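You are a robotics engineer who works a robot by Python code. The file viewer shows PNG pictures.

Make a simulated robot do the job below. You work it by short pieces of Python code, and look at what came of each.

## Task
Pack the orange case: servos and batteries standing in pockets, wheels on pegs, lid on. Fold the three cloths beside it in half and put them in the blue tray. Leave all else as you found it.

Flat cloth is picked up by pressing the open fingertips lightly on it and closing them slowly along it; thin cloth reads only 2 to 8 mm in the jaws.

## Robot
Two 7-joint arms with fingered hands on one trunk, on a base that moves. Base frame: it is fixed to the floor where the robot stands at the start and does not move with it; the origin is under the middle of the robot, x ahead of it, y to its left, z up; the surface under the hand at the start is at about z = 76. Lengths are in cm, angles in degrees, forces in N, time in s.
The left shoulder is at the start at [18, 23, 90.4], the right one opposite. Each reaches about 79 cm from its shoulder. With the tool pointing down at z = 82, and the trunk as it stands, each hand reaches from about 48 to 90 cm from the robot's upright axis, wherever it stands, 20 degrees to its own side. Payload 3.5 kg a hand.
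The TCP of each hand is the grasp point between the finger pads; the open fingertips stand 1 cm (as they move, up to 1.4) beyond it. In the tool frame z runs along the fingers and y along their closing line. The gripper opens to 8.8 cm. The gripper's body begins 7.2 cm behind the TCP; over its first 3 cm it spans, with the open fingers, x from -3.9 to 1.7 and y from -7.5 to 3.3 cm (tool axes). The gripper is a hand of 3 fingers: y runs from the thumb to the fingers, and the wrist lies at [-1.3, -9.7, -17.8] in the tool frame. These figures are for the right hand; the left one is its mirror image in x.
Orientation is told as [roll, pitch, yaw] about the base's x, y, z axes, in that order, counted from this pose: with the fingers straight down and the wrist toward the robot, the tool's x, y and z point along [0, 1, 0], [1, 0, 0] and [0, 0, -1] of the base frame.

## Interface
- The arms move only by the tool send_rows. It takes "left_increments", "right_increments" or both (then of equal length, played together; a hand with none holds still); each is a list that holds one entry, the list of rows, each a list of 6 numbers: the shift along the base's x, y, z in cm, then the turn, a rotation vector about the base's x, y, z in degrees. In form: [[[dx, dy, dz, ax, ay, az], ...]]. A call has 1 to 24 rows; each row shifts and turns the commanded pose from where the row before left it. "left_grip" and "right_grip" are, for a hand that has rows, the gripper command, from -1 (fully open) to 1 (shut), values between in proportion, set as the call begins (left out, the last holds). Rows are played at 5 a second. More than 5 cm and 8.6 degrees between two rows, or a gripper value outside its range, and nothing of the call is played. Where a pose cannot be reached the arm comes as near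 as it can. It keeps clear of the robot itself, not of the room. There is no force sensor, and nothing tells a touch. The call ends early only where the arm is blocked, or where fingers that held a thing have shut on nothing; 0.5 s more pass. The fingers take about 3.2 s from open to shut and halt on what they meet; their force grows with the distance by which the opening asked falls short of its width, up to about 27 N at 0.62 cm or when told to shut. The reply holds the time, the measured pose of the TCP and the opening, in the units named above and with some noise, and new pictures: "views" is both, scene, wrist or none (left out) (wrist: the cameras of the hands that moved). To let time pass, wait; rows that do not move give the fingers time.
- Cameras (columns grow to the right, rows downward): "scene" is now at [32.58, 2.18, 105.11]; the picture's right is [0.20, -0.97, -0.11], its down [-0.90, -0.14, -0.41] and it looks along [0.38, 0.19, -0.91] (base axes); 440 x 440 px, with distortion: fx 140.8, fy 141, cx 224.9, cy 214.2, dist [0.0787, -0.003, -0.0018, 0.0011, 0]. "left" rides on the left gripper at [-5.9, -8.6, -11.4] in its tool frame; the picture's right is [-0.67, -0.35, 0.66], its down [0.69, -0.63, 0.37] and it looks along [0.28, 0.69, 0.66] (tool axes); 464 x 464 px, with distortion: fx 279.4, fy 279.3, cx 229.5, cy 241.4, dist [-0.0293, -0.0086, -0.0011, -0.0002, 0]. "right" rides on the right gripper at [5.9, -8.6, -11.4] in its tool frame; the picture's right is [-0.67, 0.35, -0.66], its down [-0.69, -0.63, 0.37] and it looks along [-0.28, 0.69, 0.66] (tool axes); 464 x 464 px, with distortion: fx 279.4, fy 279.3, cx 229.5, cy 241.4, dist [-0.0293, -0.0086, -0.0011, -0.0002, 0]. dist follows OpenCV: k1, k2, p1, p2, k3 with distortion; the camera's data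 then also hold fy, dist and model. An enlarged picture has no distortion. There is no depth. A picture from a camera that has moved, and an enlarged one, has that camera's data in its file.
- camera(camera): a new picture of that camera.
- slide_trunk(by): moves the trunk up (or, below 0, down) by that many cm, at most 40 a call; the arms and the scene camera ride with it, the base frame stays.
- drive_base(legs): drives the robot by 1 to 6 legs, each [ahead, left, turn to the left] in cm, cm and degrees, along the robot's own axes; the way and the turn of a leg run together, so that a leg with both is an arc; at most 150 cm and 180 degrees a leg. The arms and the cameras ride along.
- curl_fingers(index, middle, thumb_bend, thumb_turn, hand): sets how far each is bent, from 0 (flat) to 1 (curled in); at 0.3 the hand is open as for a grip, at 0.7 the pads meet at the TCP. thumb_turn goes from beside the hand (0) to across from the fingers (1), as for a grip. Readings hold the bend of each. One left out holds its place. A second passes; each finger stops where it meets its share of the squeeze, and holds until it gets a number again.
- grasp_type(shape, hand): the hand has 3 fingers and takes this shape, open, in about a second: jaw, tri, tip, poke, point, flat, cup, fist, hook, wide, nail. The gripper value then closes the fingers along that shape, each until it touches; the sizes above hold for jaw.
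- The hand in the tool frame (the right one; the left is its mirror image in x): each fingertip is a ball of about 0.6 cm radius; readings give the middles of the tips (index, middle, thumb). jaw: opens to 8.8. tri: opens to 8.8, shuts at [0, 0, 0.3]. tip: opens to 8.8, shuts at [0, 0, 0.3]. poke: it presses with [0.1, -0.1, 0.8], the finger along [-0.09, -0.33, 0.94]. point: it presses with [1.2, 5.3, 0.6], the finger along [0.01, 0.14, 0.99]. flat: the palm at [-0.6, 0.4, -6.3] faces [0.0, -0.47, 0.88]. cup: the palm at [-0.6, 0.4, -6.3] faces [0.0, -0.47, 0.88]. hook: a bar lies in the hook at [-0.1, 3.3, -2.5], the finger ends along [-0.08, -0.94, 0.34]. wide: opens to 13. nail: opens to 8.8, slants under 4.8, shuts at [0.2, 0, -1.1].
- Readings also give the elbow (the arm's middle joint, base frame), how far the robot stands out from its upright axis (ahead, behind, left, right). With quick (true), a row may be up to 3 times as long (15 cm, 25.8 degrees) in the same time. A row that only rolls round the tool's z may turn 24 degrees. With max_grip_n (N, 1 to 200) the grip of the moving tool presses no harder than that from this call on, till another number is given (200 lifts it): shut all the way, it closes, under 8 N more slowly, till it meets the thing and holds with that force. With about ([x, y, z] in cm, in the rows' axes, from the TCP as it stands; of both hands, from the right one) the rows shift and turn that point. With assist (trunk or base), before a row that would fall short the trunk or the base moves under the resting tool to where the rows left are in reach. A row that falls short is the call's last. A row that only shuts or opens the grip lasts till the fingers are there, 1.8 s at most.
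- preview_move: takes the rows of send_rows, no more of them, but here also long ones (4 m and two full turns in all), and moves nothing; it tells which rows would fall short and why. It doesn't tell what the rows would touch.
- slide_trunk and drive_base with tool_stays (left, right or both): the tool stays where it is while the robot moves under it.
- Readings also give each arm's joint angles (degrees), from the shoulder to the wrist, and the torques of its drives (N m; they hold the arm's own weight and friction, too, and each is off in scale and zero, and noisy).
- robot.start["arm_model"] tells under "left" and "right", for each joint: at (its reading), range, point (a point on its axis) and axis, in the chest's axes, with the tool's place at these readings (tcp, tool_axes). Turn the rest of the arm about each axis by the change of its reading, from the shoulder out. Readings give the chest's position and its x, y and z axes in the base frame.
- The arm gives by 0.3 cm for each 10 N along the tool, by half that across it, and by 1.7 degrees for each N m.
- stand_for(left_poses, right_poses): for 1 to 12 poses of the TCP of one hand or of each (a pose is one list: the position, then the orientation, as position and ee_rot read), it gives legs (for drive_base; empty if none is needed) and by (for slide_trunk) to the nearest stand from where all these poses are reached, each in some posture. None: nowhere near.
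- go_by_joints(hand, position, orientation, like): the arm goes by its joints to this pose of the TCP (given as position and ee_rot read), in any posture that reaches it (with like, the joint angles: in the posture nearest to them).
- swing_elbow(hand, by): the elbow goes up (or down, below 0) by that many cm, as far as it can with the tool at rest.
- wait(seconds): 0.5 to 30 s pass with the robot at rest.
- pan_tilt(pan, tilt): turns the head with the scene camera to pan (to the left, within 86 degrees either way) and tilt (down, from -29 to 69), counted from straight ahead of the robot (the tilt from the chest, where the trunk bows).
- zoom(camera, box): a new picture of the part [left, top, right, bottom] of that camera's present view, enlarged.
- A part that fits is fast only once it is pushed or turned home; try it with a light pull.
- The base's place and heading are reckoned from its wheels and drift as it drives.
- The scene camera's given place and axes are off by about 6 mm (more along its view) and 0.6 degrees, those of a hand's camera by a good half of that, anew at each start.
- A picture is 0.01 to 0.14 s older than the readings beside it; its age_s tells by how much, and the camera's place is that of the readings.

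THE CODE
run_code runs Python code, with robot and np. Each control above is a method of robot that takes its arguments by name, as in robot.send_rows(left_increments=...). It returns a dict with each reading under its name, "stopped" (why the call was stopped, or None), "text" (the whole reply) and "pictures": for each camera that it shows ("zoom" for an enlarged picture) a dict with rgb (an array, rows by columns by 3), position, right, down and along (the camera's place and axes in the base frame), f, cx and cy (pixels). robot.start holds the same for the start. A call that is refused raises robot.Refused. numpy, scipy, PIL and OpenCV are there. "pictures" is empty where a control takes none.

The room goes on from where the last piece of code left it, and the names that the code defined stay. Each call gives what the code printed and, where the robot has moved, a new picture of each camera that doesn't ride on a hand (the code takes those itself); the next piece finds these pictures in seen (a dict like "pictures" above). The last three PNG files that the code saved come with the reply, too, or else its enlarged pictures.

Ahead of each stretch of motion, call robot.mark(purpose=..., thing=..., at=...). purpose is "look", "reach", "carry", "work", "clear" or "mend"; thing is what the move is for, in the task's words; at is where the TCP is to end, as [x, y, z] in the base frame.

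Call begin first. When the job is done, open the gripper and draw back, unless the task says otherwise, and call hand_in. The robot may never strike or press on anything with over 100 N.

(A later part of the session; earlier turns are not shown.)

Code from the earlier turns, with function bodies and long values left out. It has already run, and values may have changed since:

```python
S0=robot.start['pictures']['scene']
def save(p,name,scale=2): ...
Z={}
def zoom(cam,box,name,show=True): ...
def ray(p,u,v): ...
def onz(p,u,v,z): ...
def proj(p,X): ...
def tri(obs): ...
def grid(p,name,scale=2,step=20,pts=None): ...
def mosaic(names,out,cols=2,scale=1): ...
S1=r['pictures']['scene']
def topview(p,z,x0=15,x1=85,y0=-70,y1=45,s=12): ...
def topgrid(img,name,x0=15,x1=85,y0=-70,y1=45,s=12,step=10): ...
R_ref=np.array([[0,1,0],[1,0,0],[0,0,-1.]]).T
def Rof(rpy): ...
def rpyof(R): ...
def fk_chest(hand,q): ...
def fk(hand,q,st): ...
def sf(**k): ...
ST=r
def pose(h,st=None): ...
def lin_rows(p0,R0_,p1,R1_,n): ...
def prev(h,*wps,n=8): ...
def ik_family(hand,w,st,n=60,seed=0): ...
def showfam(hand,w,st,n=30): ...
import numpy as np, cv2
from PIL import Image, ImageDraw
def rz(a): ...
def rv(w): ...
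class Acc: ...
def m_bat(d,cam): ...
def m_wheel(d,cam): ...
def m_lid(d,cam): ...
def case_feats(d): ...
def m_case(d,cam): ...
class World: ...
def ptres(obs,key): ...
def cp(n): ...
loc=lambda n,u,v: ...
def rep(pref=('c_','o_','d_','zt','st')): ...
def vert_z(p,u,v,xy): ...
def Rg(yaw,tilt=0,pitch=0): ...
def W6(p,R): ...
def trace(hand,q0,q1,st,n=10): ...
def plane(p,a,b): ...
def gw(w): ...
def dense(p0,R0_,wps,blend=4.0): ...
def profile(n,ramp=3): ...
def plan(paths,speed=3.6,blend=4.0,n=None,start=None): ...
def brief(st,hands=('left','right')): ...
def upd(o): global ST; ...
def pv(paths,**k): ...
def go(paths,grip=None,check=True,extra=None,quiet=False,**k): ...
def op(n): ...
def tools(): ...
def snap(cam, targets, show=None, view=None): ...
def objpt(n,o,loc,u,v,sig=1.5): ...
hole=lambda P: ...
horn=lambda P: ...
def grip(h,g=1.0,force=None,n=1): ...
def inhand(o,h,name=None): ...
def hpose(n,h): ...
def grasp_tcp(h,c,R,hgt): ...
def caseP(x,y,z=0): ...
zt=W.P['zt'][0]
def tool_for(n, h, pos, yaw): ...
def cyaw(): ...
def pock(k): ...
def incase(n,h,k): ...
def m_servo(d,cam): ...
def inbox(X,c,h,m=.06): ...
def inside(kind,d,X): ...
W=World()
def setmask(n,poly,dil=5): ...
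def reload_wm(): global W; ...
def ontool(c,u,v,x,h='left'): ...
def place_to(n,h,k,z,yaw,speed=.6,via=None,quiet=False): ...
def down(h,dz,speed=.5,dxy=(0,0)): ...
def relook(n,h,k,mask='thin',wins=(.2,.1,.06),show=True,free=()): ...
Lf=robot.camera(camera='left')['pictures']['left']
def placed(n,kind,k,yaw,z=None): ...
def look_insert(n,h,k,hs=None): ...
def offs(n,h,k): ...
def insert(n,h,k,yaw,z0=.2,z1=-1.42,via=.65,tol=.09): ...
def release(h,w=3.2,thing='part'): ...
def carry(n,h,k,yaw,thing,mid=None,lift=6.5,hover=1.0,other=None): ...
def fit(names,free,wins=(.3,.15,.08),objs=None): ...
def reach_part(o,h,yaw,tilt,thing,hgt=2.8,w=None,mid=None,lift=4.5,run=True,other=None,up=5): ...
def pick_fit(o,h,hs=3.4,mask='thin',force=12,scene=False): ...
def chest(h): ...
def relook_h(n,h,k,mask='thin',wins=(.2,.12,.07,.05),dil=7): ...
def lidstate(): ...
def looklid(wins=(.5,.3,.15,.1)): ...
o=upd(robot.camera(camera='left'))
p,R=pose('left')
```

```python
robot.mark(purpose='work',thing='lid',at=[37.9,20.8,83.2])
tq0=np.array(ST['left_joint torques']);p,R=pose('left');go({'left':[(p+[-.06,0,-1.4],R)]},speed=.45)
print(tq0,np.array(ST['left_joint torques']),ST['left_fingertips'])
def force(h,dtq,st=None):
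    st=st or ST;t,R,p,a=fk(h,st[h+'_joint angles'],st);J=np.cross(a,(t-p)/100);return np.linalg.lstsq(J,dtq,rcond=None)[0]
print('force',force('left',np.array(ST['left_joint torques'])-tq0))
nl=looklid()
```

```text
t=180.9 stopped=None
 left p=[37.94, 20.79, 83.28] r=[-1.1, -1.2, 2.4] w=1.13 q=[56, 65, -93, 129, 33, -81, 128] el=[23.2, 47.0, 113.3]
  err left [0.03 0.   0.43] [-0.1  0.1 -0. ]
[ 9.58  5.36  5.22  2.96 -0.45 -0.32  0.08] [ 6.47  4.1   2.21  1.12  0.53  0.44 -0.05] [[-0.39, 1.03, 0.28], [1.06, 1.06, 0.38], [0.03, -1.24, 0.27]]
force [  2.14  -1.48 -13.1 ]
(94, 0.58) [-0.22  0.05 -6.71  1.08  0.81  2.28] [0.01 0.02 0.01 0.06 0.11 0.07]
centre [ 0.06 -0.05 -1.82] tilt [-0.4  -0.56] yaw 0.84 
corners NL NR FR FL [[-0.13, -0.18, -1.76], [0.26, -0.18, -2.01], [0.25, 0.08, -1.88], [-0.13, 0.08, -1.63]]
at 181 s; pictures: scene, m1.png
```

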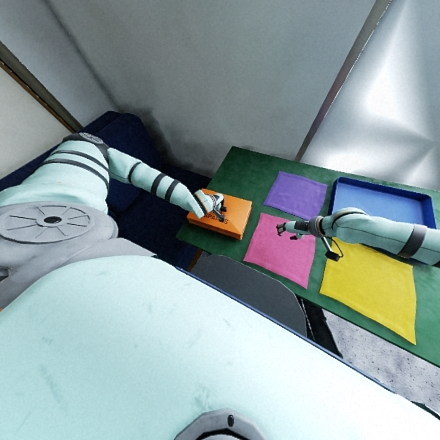

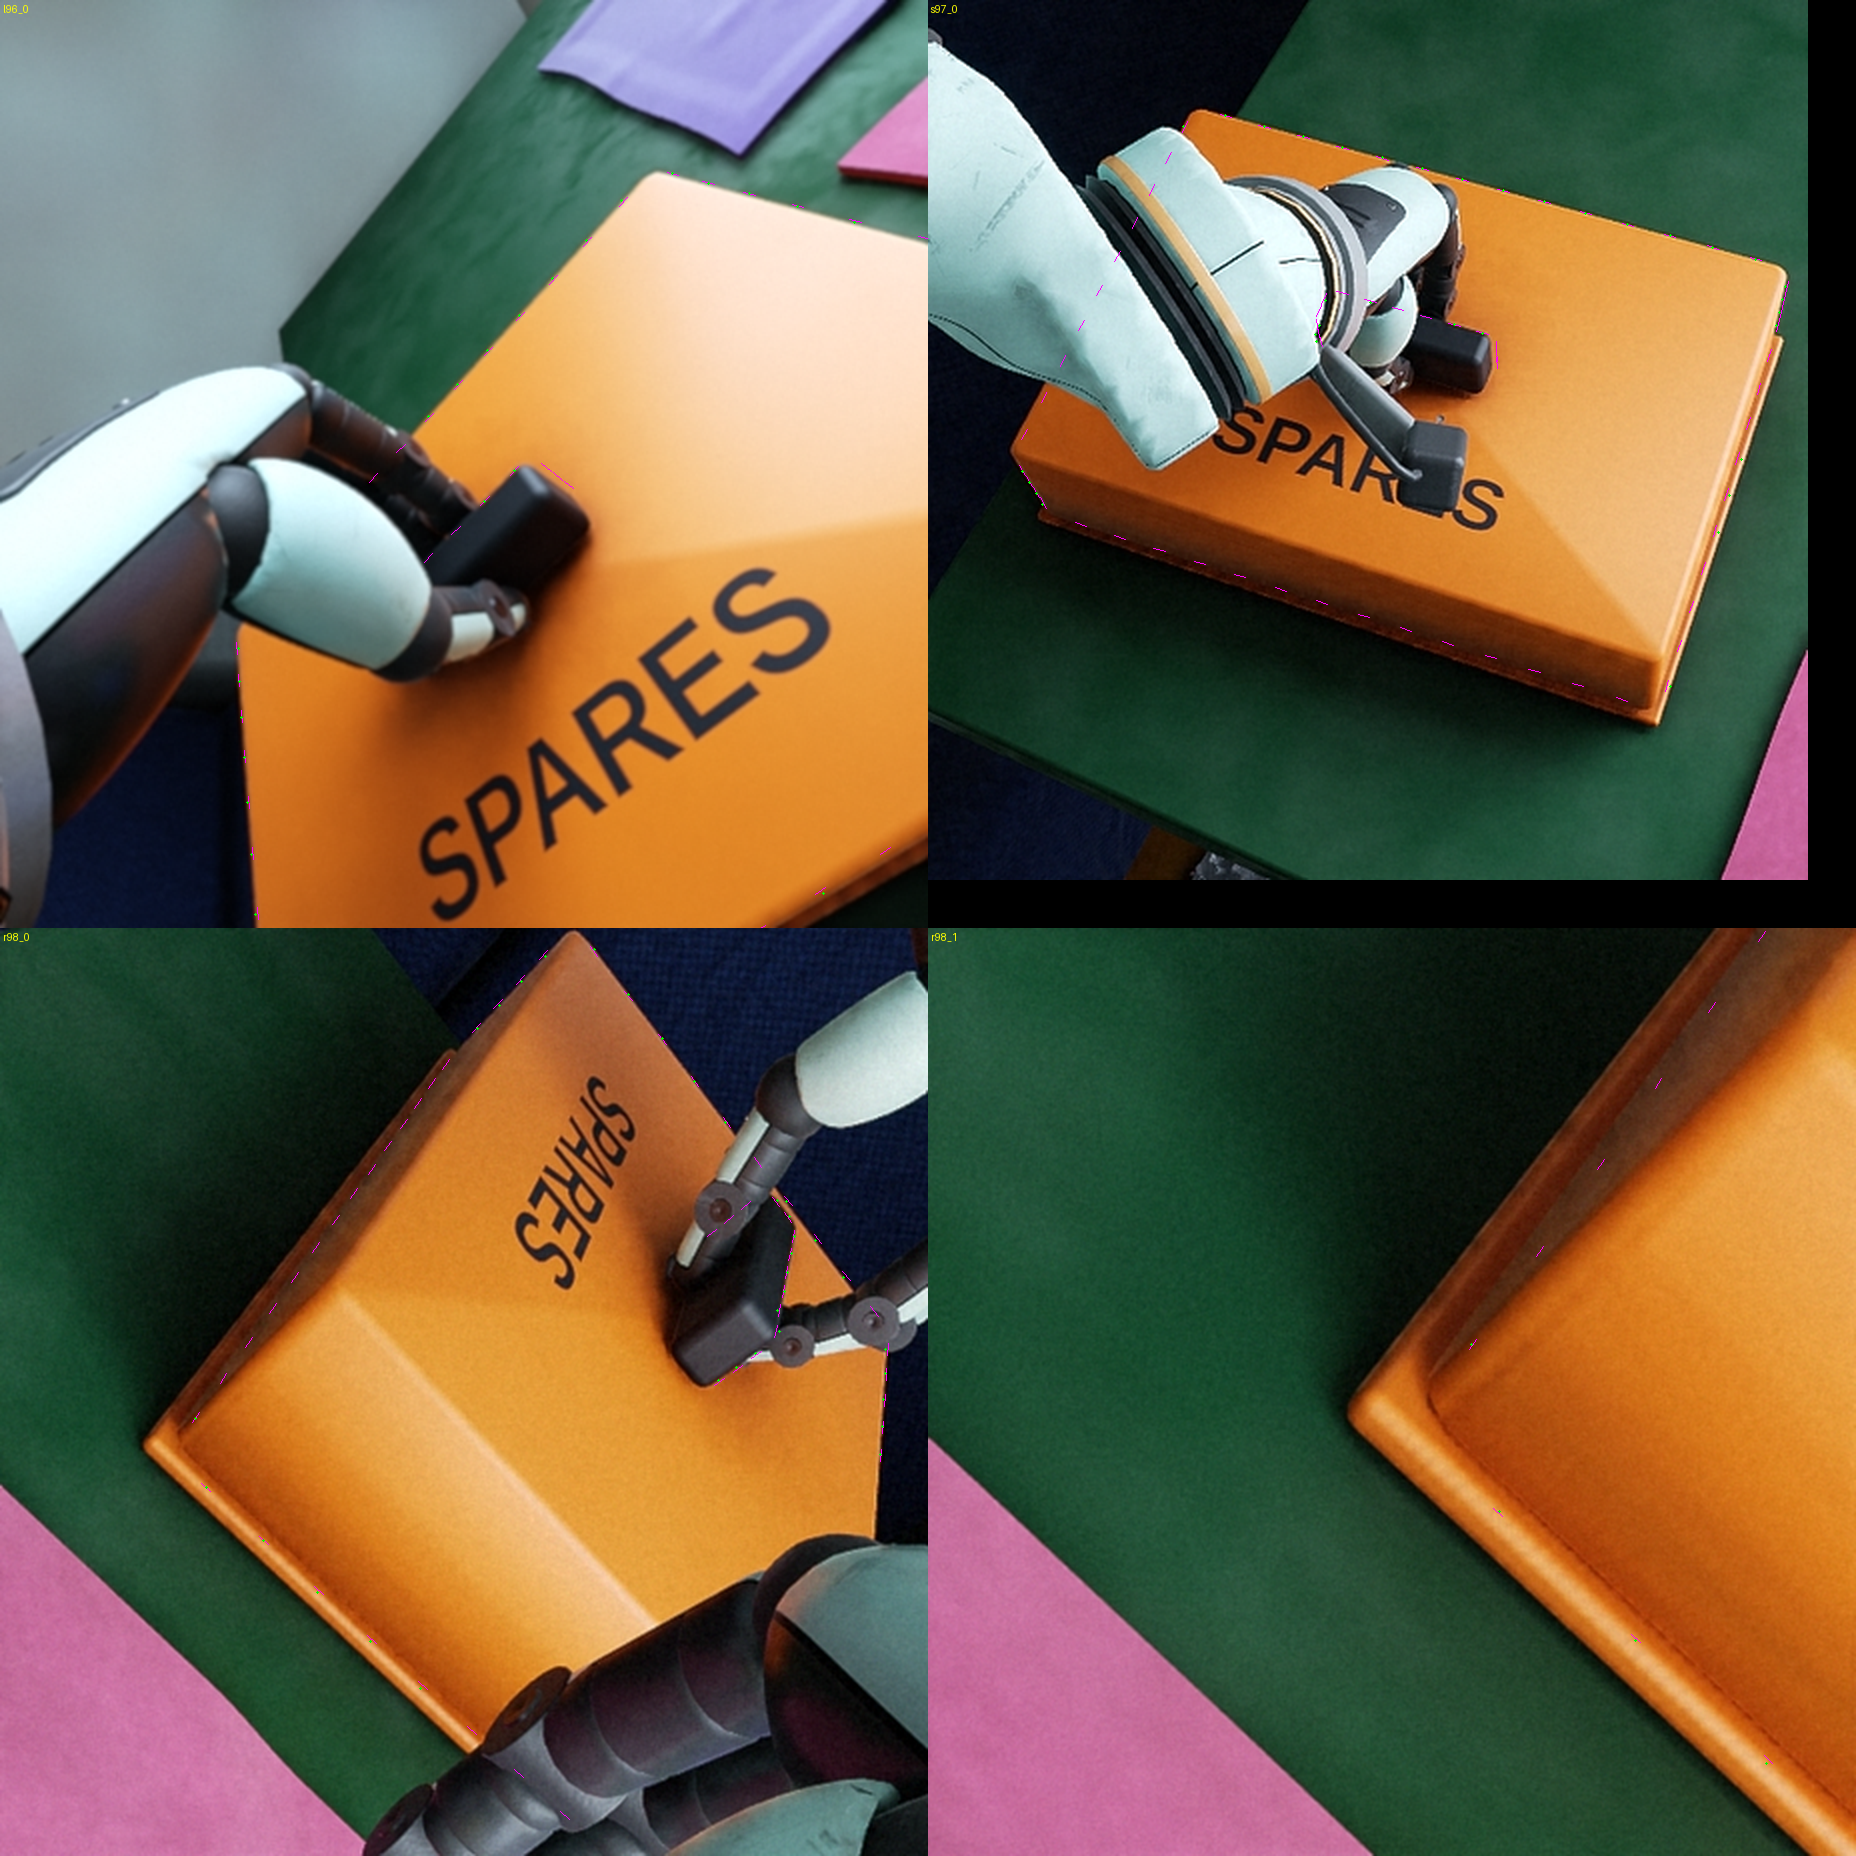

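```python
robot.mark(purpose='clear',thing='lid',at=[37.9,20.8,88])
o=upd(robot.send_rows(left_increments=[[[0,0,.55,0,0,0],[0]*6,[0]*6,[0]*6]],left_grip=gw(4.0)));print(brief(o,['left']))
zc=zt+.45
a=topview(cS:=W.cal(S0,'scene','S0'),zc);b=topview(cS1:=W.cal(S1,'scene','S1'),zc)
a[:,int((45+10)*12):]=b[:,int((45+10)*12):]
topgrid(a,'m1.png')
p=zoom('scene',[225,150,440,365],'cl',False);c=W.cal(p,'scene');topgrid(topview(c,zc),'m2.png')
```

```text
t=182.1 stopped=None
 left p=[37.92, 20.74, 83.37] r=[-1.2, -1.0, 2.4] w=3.53 q=[56, 65, -92, 129, 34, -82, 128] el=[23.2, 47.0, 113.4]
at 182 s; pictures: scene, m1.png, m2.png
```

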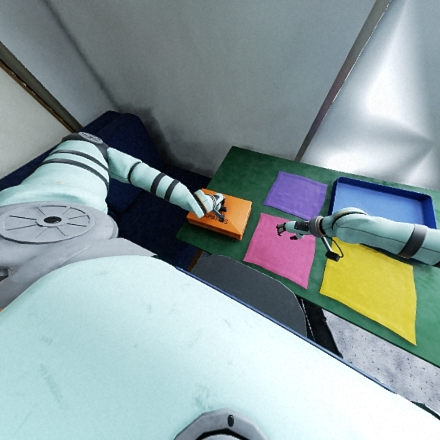

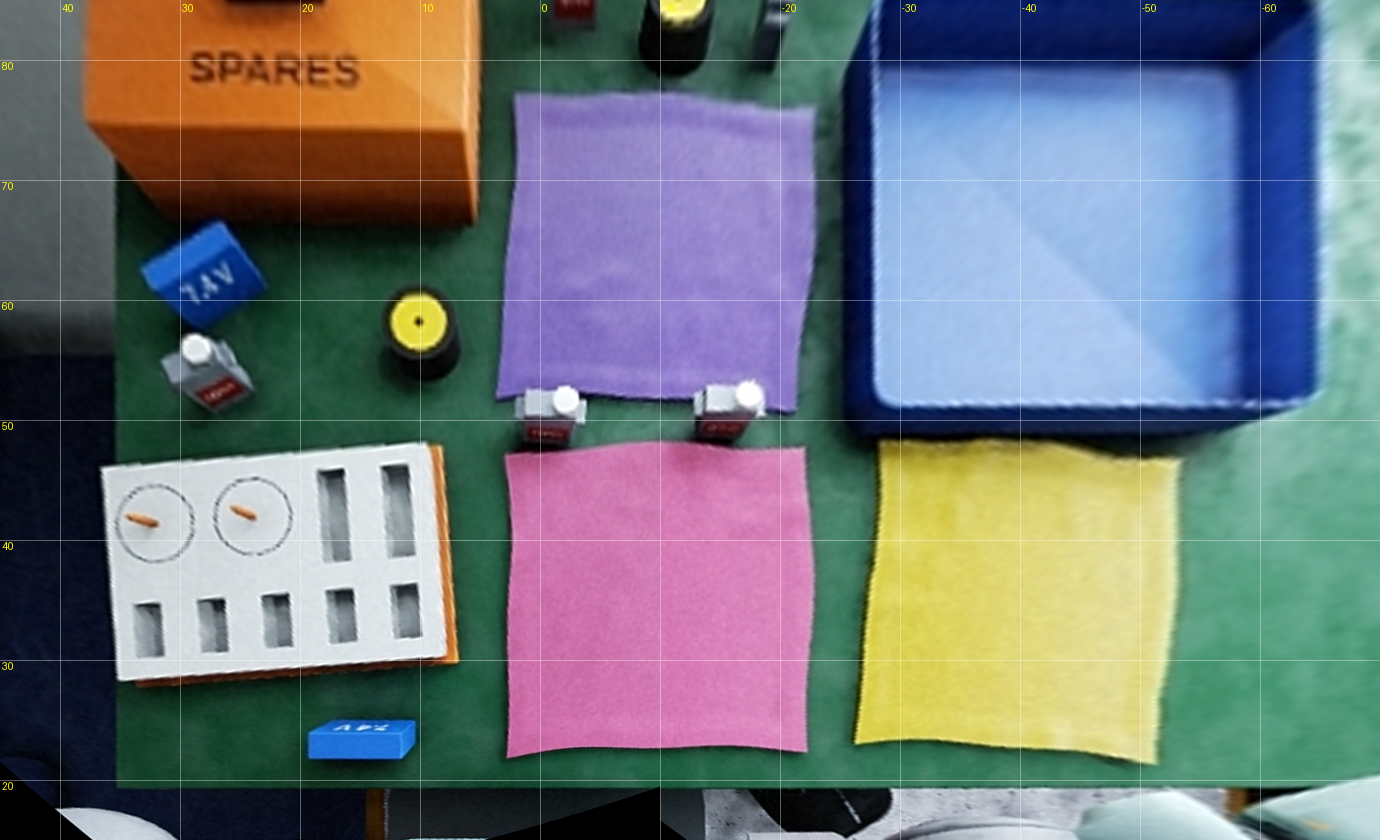

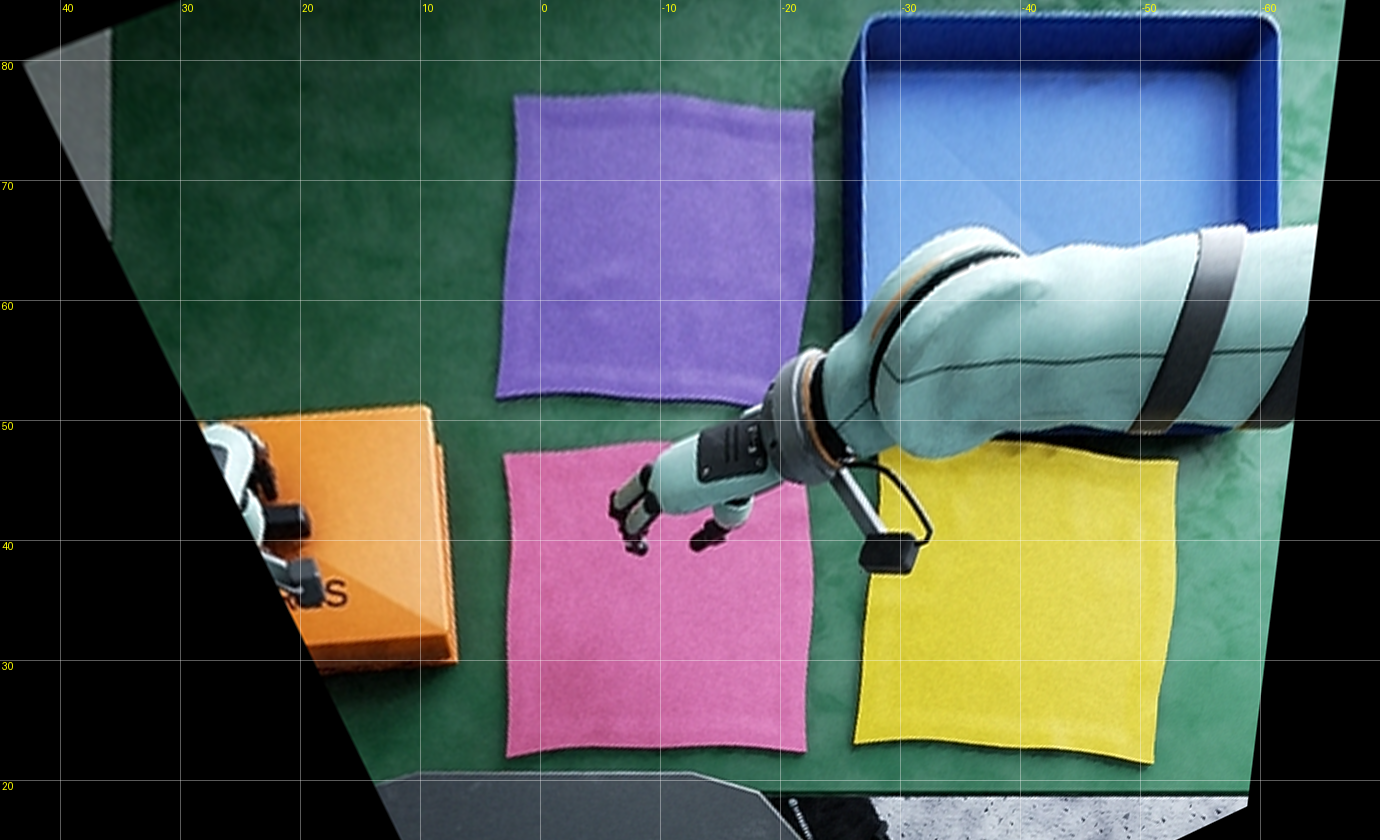

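```python
p=zoom('scene',[270,270,400,400],'floor',False);Image.fromarray(np.clip(p['rgb'].astype(float)**.7*5.3,0,255).astype(np.uint8)).resize((880,880),Image.LANCZOS).save('m1.png')
c=cS1;im=topview(c,0,x0=-10,x1=60,y0=-120,y1=20,s=8);topgrid(np.clip(im.astype(float)**.7*5.3,0,255).astype(np.uint8),'m2.png',x0=-10,x1=60,y0=-120,y1=20,s=8)
c=W.cal(robot.camera(camera='scene')['pictures']['scene'],'scene');im=topview(c,0,x0=-10,x1=60,y0=-120,y1=20,s=8);topgrid(np.clip(im.astype(float)**.7*5.3,0,255).astype(np.uint8),'m3.png',x0=-10,x1=60,y0=-120,y1=20,s=8)
a=cp('t_tray') if 't_tray' in W.im else W.cal(Z['t_tray'],'scene','S1');b=W.cal(Z['cl'],'scene')
Image.fromarray(Z['cl']['rgb']).resize((880,880),Image.LANCZOS).save('cl2.png')
```

```text
at 182 s; pictures: m2.png, m3.png, cl2.png
```

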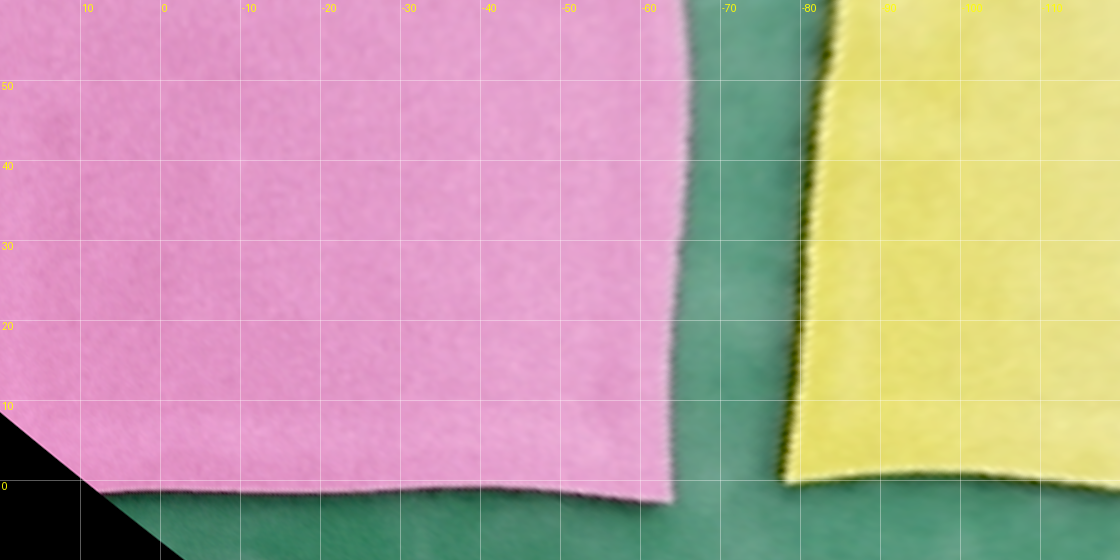

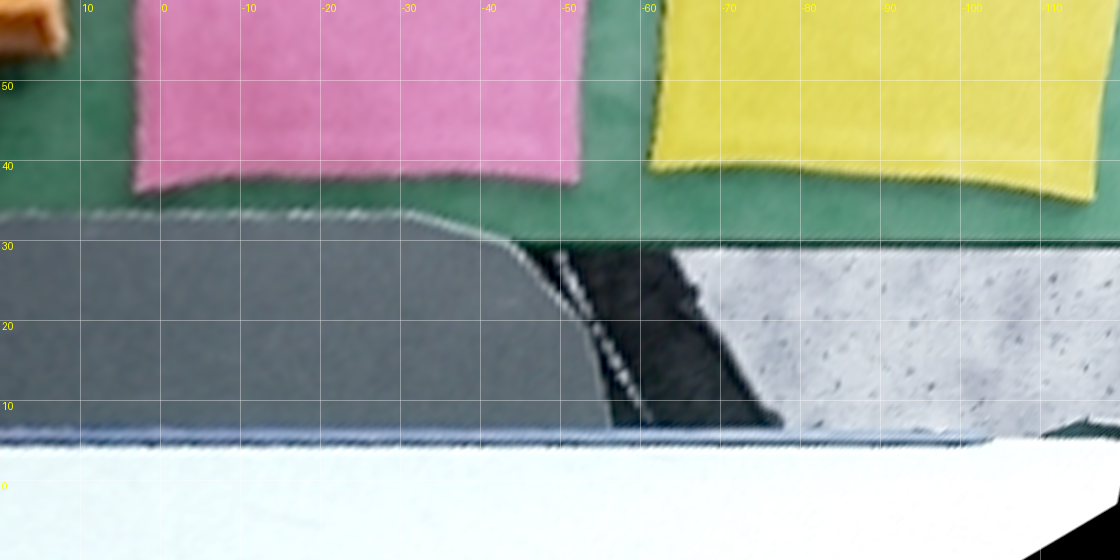

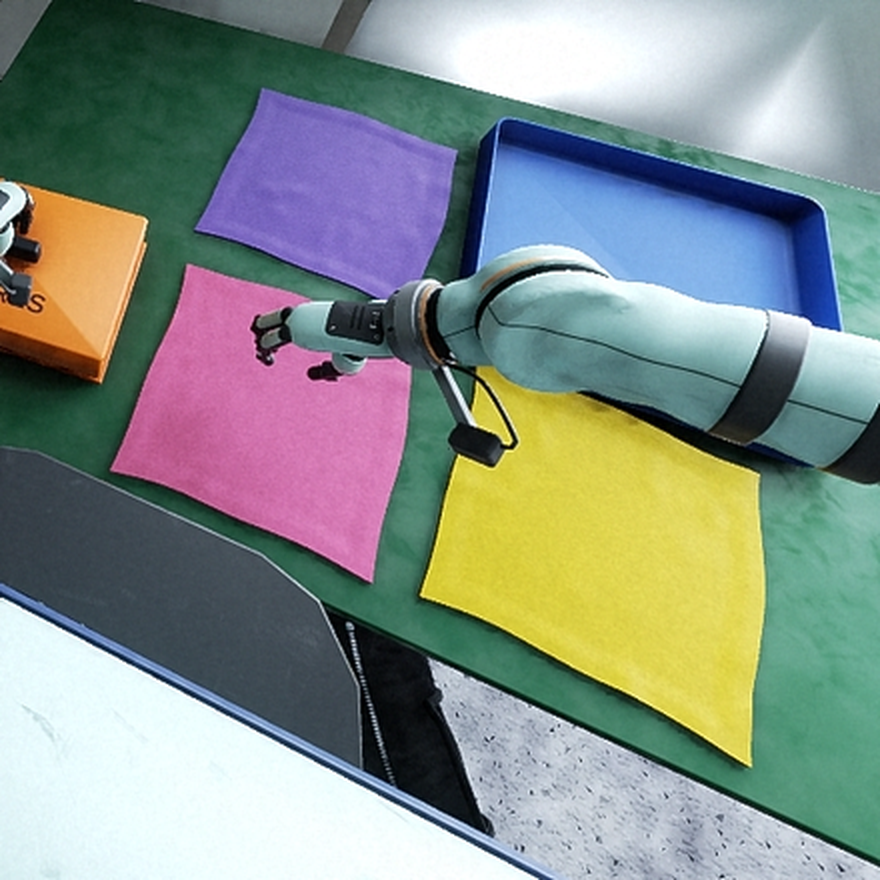

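```python
robot.mark(purpose='look',thing='floor beside the blue tray',at=ST['right_position'])
o=upd(robot.pan_tilt(pan=-55,tilt=50));S3=o['pictures']['scene'];print(S3['position'],o['stands out'])
Image.fromarray(np.clip(S3['rgb'].astype(float)**.8*3.05,0,255).astype(np.uint8)).resize((1320,1320),Image.LANCZOS).save('m1.png')
Image.fromarray(np.clip(S1['rgb'][260:440,200:380].astype(float)**.6*9,0,255).astype(np.uint8)).resize((900,900),Image.LANCZOS).save('m2.png')
```

```text
[  8.18  -6.6  140.98] [43.0, 23.0, 54.0, 50.0]
at 184 s; pictures: scene, m1.png, m2.png
```

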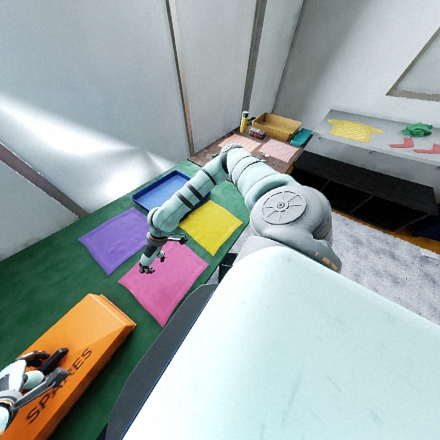

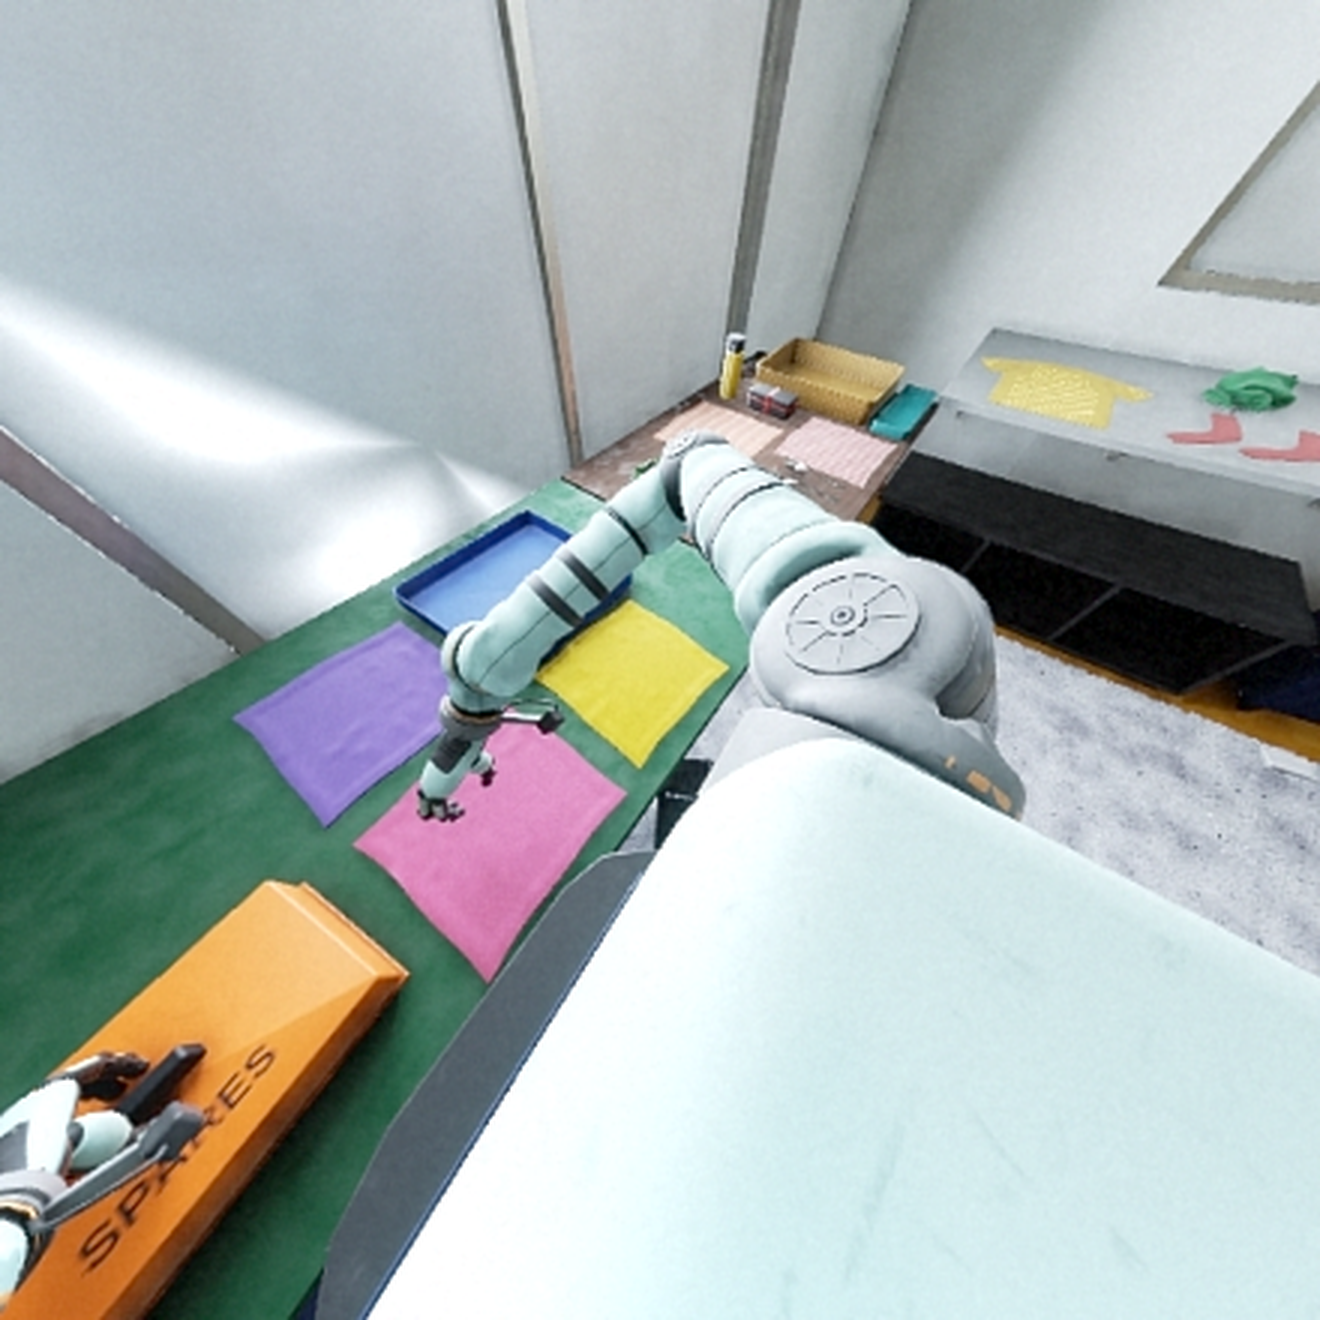

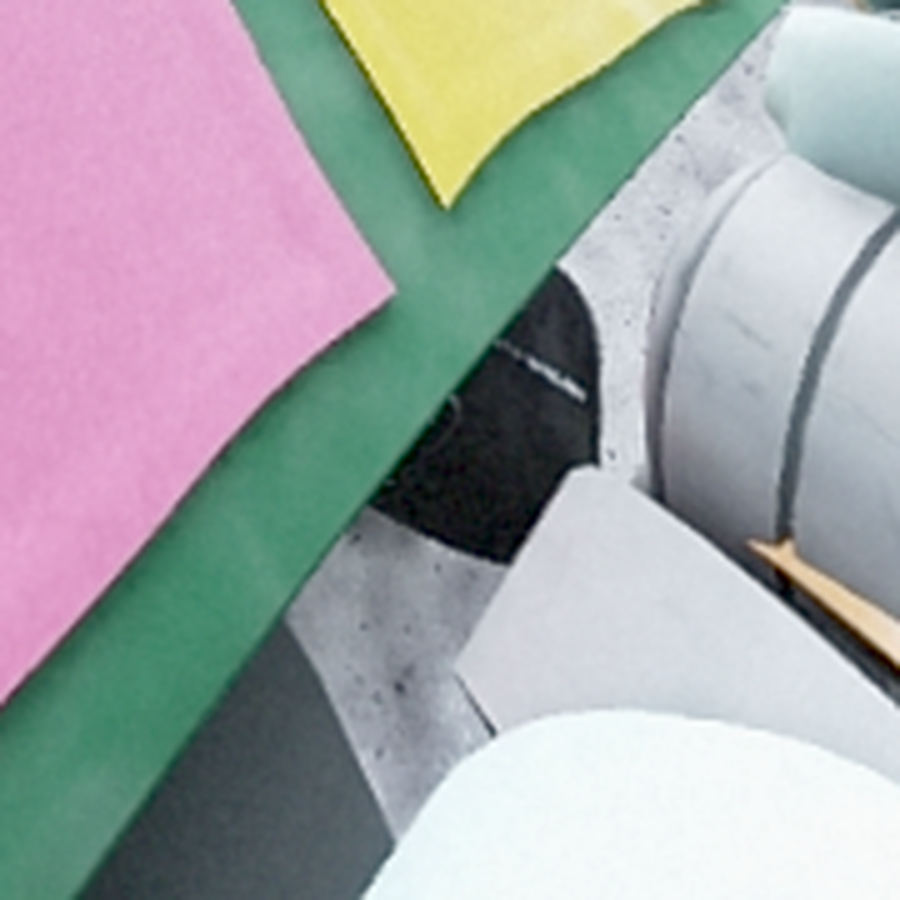

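```python
p=zoom('scene',[185,225,259,299],'bag',False);Image.fromarray(np.clip(p['rgb'].astype(float)**.6*9,0,255).astype(np.uint8)).resize((880,880),Image.LANCZOS).save('m1.png')
for nm,uv in [('bag left a',(370,510)),('bag left b',(440,548)),('bag left c',(505,563)),('bag right',(560,265)),('bag end',(598,400)),('zip a',(497,343)),('zip end',(585,398)),('base a',(290,622)),('base b',(330,700)),('base c',(395,838))]:
    print(nm,[onz(cS1,200+uv[0]/5,260+uv[1]/5,z)[:2].round(0).tolist() for z in(0,10,20,30,50,70)])
c=W.cal(Z['cl'],'scene')
for nm,uv in [('zip top',(350,625)),('zip low',(393,785)),('right',(430,657)),('right2',(492,835))]:
    print(nm,[onz(c,uv[0]/2,uv[1]/2,z)[:2].round(0).tolist() for z in(0,10,20,30)])
```

```text
bag left a [[-15.0, -46.0], [-10.0, -43.0], [-6.0, -39.0], [-1.0, -35.0], [7.0, -27.0], [16.0, -20.0]]
bag left b [[-21.0, -52.0], [-16.0, -47.0], [-11.0, -43.0], [-6.0, -39.0], [4.0, -30.0], [14.0, -22.0]]
bag left c [[-26.0, -58.0], [-21.0, -53.0], [-15.0, -48.0], [-10.0, -43.0], [1.0, -33.0], [12.0, -24.0]]
bag right [[-14.0, -89.0], [-10.0, -81.0], [-5.0, -73.0], [-1.0, -66.0], [8.0, -50.0], [16.0, -34.0]]
bag end [[-25.0, -81.0], [-20.0, -74.0], [-14.0, -67.0], [-9.0, -60.0], [2.0, -46.0], [13.0, -32.0]]
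zip a [[-14.0, -73.0], [-10.0, -67.0], [-6.0, -60.0], [-1.0, -54.0], [8.0, -41.0], [16.0, -29.0]]
zip end [[-24.0, -80.0], [-19.0, -73.0], [-14.0, -66.0], [-8.0, -59.0], [2.0, -45.0], [13.0, -31.0]]
base a [[-15.0, -33.0], [-10.0, -31.0], [-6.0, -28.0], [-1.0, -26.0], [7.0, -20.0], [16.0, -15.0]]
base b [[-21.0, -34.0], [-16.0, -31.0], [-11.0, -28.0], [-6.0, -26.0], [4.0, -21.0], [14.0, -15.0]]
base c [[-29.0, -34.0], [-24.0, -31.0], [-18.0, -29.0], [-12.0, -26.0], [-0.0, -21.0], [11.0, -15.0]]
zip top [[28.0, -50.0], [27.0, -47.0], [25.0, -43.0], [24.0, -39.0]]
zip low [[6.0, -62.0], [7.0, -57.0], [7.0, -53.0], [7.0, -48.0]]
right [[29.0, -65.0], [28.0, -60.0], [26.0, -55.0], [25.0, -50.0]]
right2 [[7.0, -78.0], [7.0, -72.0], [7.0, -66.0], [7.0, -61.0]]
at 184 s; pictures: m1.png
```

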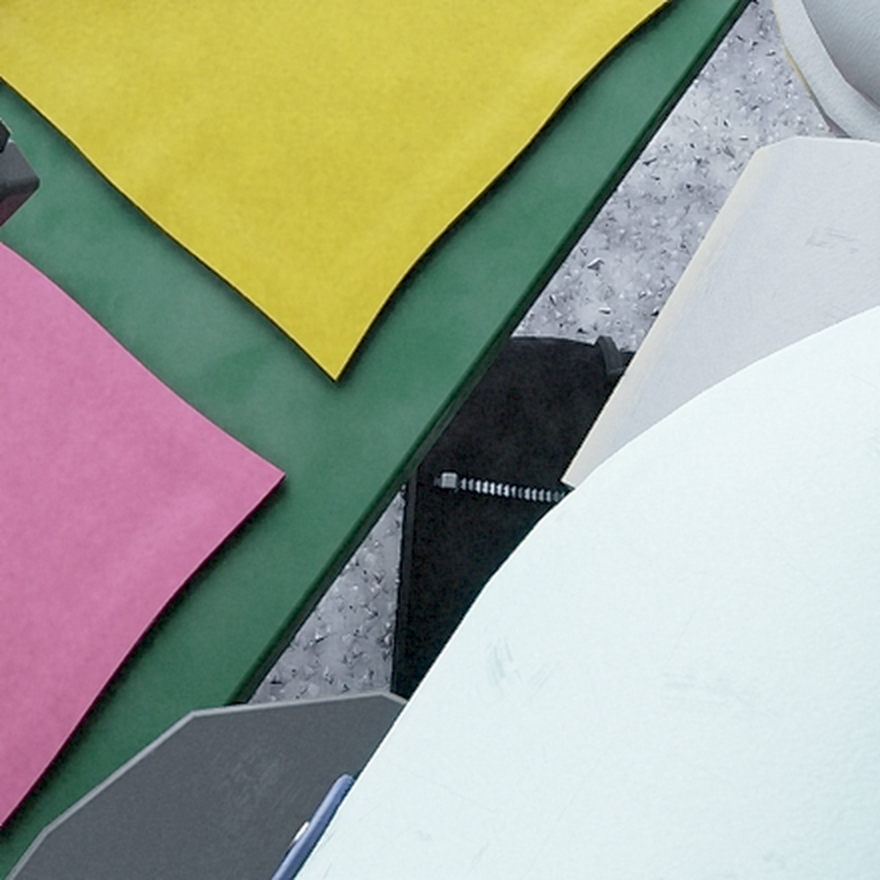

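```python
c=W.cal(Z['bag'],'scene')
for uv in[(405,485),(392,690),(447,480)]: print([onz(c,uv[0]/2,uv[1]/2,z)[:2].round(0).tolist() for z in(0,10,20,30)])
def Rp(yaw,pitch=0,tilt=0):  # pitch>0: fingers point away from the thumb side (forward); tilt<0: wrist toward tool +x
    return rz(yaw)@rv([0,-pitch,0])@R_ref@rv([0,tilt,0])
print(Rp(0,30)[:,2])
far={'right':[([40,-55,90],Rp(10))]}
for yw in(0,-20,-35,-50):
    print('yellow L',yw,pv({'left':[([38,15,90],Rp(0)),([35.4,-30.3,84],Rp(yw)),([35.4,-30.3,77.2],Rp(yw))],'right':[([34.2,-49.2,86],Rp(0)),([34.2,-49.2,77.2],Rp(0))]})[1][:420])
for yw in(0,-20,-35):
    print(yw,'sf yellow',sf(left_poses=[W6([35.4,-30.3,77.2],Rp(yw))],right_poses=[W6([34.2,-49.2,77.2],Rp(0))]).replace('\n',' '))
    print(yw,'sf tray',sf(left_poses=[W6([64,-30,79],Rp(yw,20)),W6([52,-30,89],Rp(yw,20))],right_poses=[W6([64,-49,79],Rp(0,20)),W6([52,-49,89],Rp(0,20))]).replace('\n',' '))
```

```text
[[31.0, -45.0], [29.0, -43.0], [28.0, -40.0], [26.0, -37.0]]
[[22.0, -32.0], [21.0, -30.0], [20.0, -29.0], [19.0, -27.0]]
[[28.0, -48.0], [27.0, -45.0], [25.0, -42.0], [24.0, -39.0]]
[ 0.5   0.   -0.87]
yellow L 0 left hand would fall short: row 15, 16, 17, 18, 19, 20 (row 15: the arm would meet the robot's body; short by 2.7 cm and 0.0 degrees; no clear posture reaches the last pose from here; it does with the base 0.0 cm ahead and -20.0 to the left; with assist the robot looks for a place from which the rows are in reach)
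yellow L -20 left hand would fall short: row 16, 17, 18, 19, 20 (row 16: the arm would meet the robot's body; short by 3.3 cm and 1.0 degrees; no clear posture reaches the last pose from here; it does with the base 0.0 cm ahead and -20.0 to the left; with assist the robot looks for a place from which the rows are in reach)
yellow L -35 left hand would fall short: row 16, 17, 18, 19, 20 (row 16: the arm would meet the robot's body; short by 1.2 cm and 1.0 degrees; no clear posture reaches the last pose from here; it does with the base 7.1 cm ahead and -7.1 to the left; with assist the robot looks for a place from which the rows are in reach)
yellow L -50 left hand would fall short: row 17, 18, 19, 20 (row 17: the arm would meet the robot's body; short by 2.3 cm and 2.0 degrees; no clear posture reaches the last pose from here; it does with the base 7.1 cm ahead and -7.1 to the left; with assist the robot looks for a place from which the rows are in reach)
0 sf yellow legs: [[-15.0, -7.5, 0.0], [0.0, 0.0, -15.0]] by: -20.0
0 sf tray legs: None by: None
-20 sf yellow legs: [[-7.5, 0.0, 0.0], [0.0, 0.0, -15.0]] by: -20.0
-20 sf tray legs: [[7.5, 0.0, 0.0], [0.0, 0.0, -15.0]] by: -20.0
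-35 sf yellow legs: [[-7.5, 0.0, 0.0], [0.0, 0.0, -15.0]] by: -20.0
-35 sf tray legs: [[7.5, 0.0, 0.0], [0.0, 0.0, -15.0]] by: -20.0
at 184 s; pictures: scene
```

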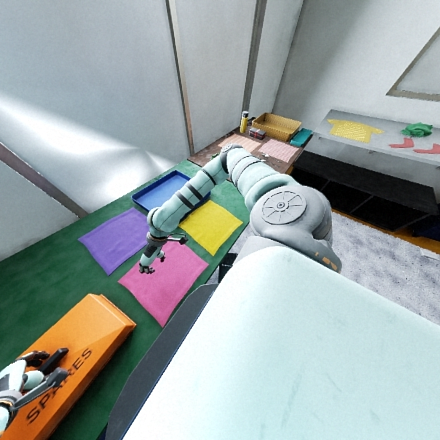

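```python
a=W.cal(Z['cl'],'scene');b=W.cal(Z['bag'],'scene')
for u,v in [((262,553),(192,714)),((322,603),(385,692))]: print('col',tri([(a,u[0]/2,u[1]/2),(b,v[0]/2,v[1]/2)]))
bd=W.cal(Z['body'],'scene')
for z in(95,100,105): print(z,[onz(bd,u,v,z)[:2].round(1).tolist() for u,v in[(60,165),(80,135),(122,116),(165,121),(322,193),(362,226),(390,285),(391,340)]])
cL=W.cal(Lf,'left');print(cL['position'])
for u,v in[(620,85),(617,165),(620,235),(660,290),(760,375),(830,420),(927,452)]:
    o,d=ray(cL,u/2,v/2);print((u,v),[(o+d*(y-o[1])/d[1]).round(1).tolist() for y in(8,0,-8)])
for uv in[(250,700),(392,690),(405,485)]: print('floor',[onz(b,uv[0]/2,uv[1]/2,z)[:2].round(0).tolist() for z in(0,15,30)])
f=W.cal(Z['s17_0'],'scene')
for uv in[(60,320),(90,305),(130,285),(95,270)]: print('floor L',[onz(f,uv[0],uv[1],z)[:2].round(0).tolist() for z in(0,15,30)])
```

```text
col (array([ 21.82, -14.9 ,  67.41]), [0.41, 0.41])
col (array([ 16.1 , -16.86,  82.46]), [2.02, 2.02])
95 [[9.2, 16.2], [12.6, 15.8], [16.2, 12.6], [17.6, 8.2], [17.6, -8.5], [16.4, -12.6], [12.8, -15.8], [8.9, -16.6]]
100 [[9.2, 14.7], [12.3, 14.3], [15.5, 11.5], [16.7, 7.6], [16.7, -7.3], [15.6, -10.9], [12.5, -13.8], [9.0, -14.5]]
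105 [[9.3, 13.2], [12.0, 12.9], [14.7, 10.5], [15.8, 7.0], [15.9, -6.1], [14.9, -9.3], [12.1, -11.8], [9.1, -12.4]]
[34.11 23.2  92.8 ]
(620, 85) [[26.1, 8.0, 88.3], [21.9, 0.0, 85.9], [17.7, -8.0, 83.6]]
(617, 165) [[26.2, 8.0, 86.4], [22.0, -0.0, 83.0], [17.8, -8.0, 79.6]]
(620, 235) [[26.0, 8.0, 84.3], [21.7, 0.0, 79.8], [17.5, -8.0, 75.3]]
(660, 290) [[24.5, 8.0, 81.9], [19.4, -0.0, 76.2], [14.3, -8.0, 70.5]]
(760, 375) [[19.3, 8.0, 76.3], [11.5, 0.0, 67.6], [3.7, -8.0, 58.9]]
(830, 420) [[14.2, 8.0, 71.5], [3.8, 0.0, 60.3], [-6.7, -8.0, 49.1]]
(927, 452) [[5.3, 8.0, 65.1], [-9.9, -0.0, 50.5], [-25.1, -8.0, 35.9]]
floor [[31.0, -25.0], [28.0, -23.0], [26.0, -21.0]]
floor [[22.0, -32.0], [21.0, -29.0], [19.0, -27.0]]
floor [[31.0, -45.0], [28.0, -41.0], [26.0, -37.0]]
floor L [[17.0, 45.0], [16.0, 41.0], [16.0, 36.0]]
floor L [[21.0, 42.0], [20.0, 38.0], [19.0, 34.0]]
floor L [[27.0, 37.0], [25.0, 34.0], [23.0, 30.0]]
floor L [[26.0, 44.0], [25.0, 39.0], [23.0, 35.0]]
at 184 s; pictures: none, as the robot has not moved
```

```python
def rel(B,p,R):
    Rb=rz(B[2]);o=np.array([-.37,.04,0]);return W6(Rb.T@(np.array(p,float)-o-[B[0],B[1],0])+o,Rb.T@R)
def q_sf(B,Ls,Rs):
    o=robot.stand_for(left_poses=[rel(B,*w) for w in Ls],right_poses=[rel(B,*w) for w in Rs]);return o['text'].replace('\n',' ')
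for B in[(-4,2,-15),(-4,2,-20),(-4,2,-25),(-4,2,-30),(-4,2,-35)]:
    print(B)
    print('  yellow',q_sf(B,[([35.4,-30.3,77.2],Rp(-4))],[([34.2,-49.2,77.2],Rp(-4))]),'|',q_sf(B,[([35.4,-30.3,77.2],Rp(-15)),([38,-30.3,92],Rp(-15))],[([34.2,-49.2,77.2],Rp(-4)),([38,-49.2,92],Rp(-4))]))
    print('  tray fwd',q_sf(B,[([64,-31,79],Rp(-10)),([52,-31,90],Rp(-10))],[([64,-50,79],Rp(-10)),([52,-50,90],Rp(-10))]))
    print('  tray back',q_sf(B,[([56,-31,79],Rp(-10,15)),([68,-31,89],Rp(-10,30))],[([56,-50,79],Rp(-10,15)),([68,-50,89],Rp(-10,30))]))
    print('  purple',q_sf(B,[([64.4,-.2,77.2],Rp(-3))],[([63.6,-19,77.2],Rp(-3))]))
```

```text
(-4, 2, -15)
  yellow legs: [[7.5, 0.0, 0.0], [0.0, 0.0, -15.0]] by: -20.0 | legs: [[7.5, 0.0, 0.0], [0.0, 0.0, -15.0]] by: -20.0
  tray fwd legs: [[7.5, 0.0, 0.0], [0.0, 0.0, -15.0]] by: -20.0
  tray back legs: [[7.5, 0.0, 0.0], [0.0, 0.0, -15.0]] by: -20.0
  purple legs: [[7.5, 0.0, 0.0]] by: -20.0
(-4, 2, -20)
  yellow legs: [] by: -20.0 | legs: [[7.5, 0.0, 0.0]] by: -20.0
  tray fwd legs: [[7.5, 0.0, 0.0]] by: -20.0
  tray back legs: [[7.5, 0.0, 0.0]] by: -20.0
  purple legs: [[7.5, 0.0, 0.0]] by: -20.0
(-4, 2, -25)
  yellow legs: [] by: -20.0 | legs: [] by: -20.0
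  tray fwd legs: [[7.5, 0.0, 0.0]] by: -20.0
  tray back legs: [[7.5, 0.0, 0.0]] by: -20.0
  purple legs: [[7.5, 7.5, 0.0]] by: -20.0
(-4, 2, -30)
  yellow legs: [] by: -20.0 | legs: [] by: -20.0
  tray fwd legs: [[7.5, 0.0, 0.0]] by: -20.0
  tray back legs: [[7.5, 0.0, 0.0]] by: -20.0
  purple legs: [[7.5, 7.5, 0.0]] by: -20.0
(-4, 2, -35)
  yellow legs: [] by: -20.0 | legs: [] by: -10.0
  tray fwd legs: [[7.5, 0.0, 0.0], [0.0, 0.0, 15.0]] by: -20.0
  tray back legs: [[7.5, 0.0, 0.0], [0.0, 0.0, 15.0]] by: -20.0
  purple legs: [[7.5, 15.0, 0.0]] by: -20.0
at 184 s; pictures: scene
```

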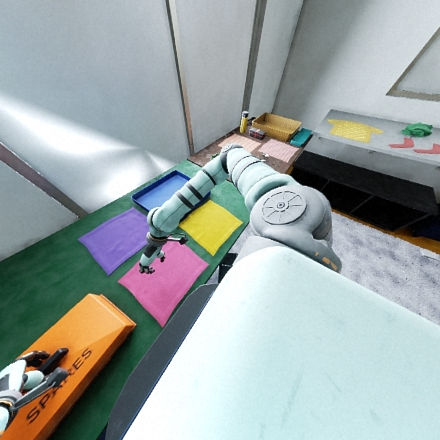

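```python
def stretch(hand,B,h,p,R):
    w=rel(B,p,R);ch=chest(h);C=np.array(ch['chest axes']).T;sg=1 if hand=='left' else -1
    sh=C@[5.1,23*sg,2.4]+ch['chest position'];wr=np.array(w[:3])+Rof(w[3:])@[1.3*sg,-9.7,-17.8];return round(float(np.linalg.norm(wr-sh)),1)
for B in[(-3.5,1,-20),(-3.5,1,-25)]:
  for h in(0,5,10):
    print(B,h)
    for nm,l,r_,R in [('yellow',[35.4,-30.3,77.2],[34.2,-49.2,77.2],Rp(-4)),('purple',[64.4,-.2,77.2],[63.6,-19,77.2],Rp(-3)),('purple up',[62,-.2,92],[62,-19,92],Rp(-3,10)),('near end',[64,-31,79],[64,-50,79],Rp(-5)),('near start',[52,-31,90],[52,-50,90],Rp(-5)),('far start',[77,-31,89],[77,-50,89],Rp(-5,35)),('far end',[65,-31,79],[65,-50,79],Rp(-5,25))]:
        print('   ',nm,stretch('left',B,h,l,R),stretch('right',B,h,r_,R),end='')
    print()
# tray size
a=W.cal(Z['t_tray'],'scene','S1');b=W.cal(Z['cl'],'scene')
print('rim FL',tri([(a,38,76),(b,502/2,120/2)]),'rim FR',tri([(a,251,75),(b,820/2,202/2)]))
print('floor FR',tri([(a,243,100),(b,797/2,232/2)]))
for z in(80.0,):
    print([onz(a,u,v,z).round(1).tolist() for u,v in[(100,183),(300,252),(330,147),(150,74)]])
```

```text
(-3.5, 1, -20) 0
    yellow 45.2 30.2    purple 37.1 49.2    purple up 36.2 47.7    near end 56.6 54.6    near start 52.9 47.0    far start 59.0 58.6    far end 52.6 49.0
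(-3.5, 1, -20) 5
    yellow 46.5 32.7    purple 39.9 51.8    purple up 36.4 48.3    near end 58.8 57.3    near start 53.2 47.8    far start 61.2 61.2    far end 55.4 52.5
(-3.5, 1, -20) 10
    yellow 48.7 36.2    purple 43.6 55.0    purple up 37.8 49.8    near end 61.6 60.5    near start 54.4 49.6    far start 63.9 64.3    far end 58.8 56.4
(-3.5, 1, -25) 0
    yellow 42.8 31.3    purple 35.1 51.7    purple up 34.4 50.1    near end 54.0 56.6    near start 50.5 48.6    far start 56.5 60.6    far end 50.1 50.9
(-3.5, 1, -25) 5
    yellow 44.3 34.0    purple 37.9 54.2    purple up 34.4 50.6    near end 56.4 59.3    near start 50.9 49.6    far start 58.8 63.2    far end 53.1 54.4
(-3.5, 1, -25) 10
    yellow 46.7 37.7    purple 41.7 57.2    purple up 35.8 52.1    near end 59.3 62.5    near start 52.2 51.4    far start 61.7 66.3    far end 56.6 58.3
rim FL (array([ 77.39, -25.15,  81.16]), [0.06, 0.06]) rim FR (array([ 80.58, -58.58,  79.12]), [0.21, 0.21])
floor FR (array([ 80.85, -60.24,  74.65]), [0.9, 0.9])
[[62.1, -24.9, 80.0], [48.9, -39.9, 80.0], [62.8, -57.9, 80.0], [79.7, -40.4, 80.0]]
at 184 s; pictures: none, as the robot has not moved
```

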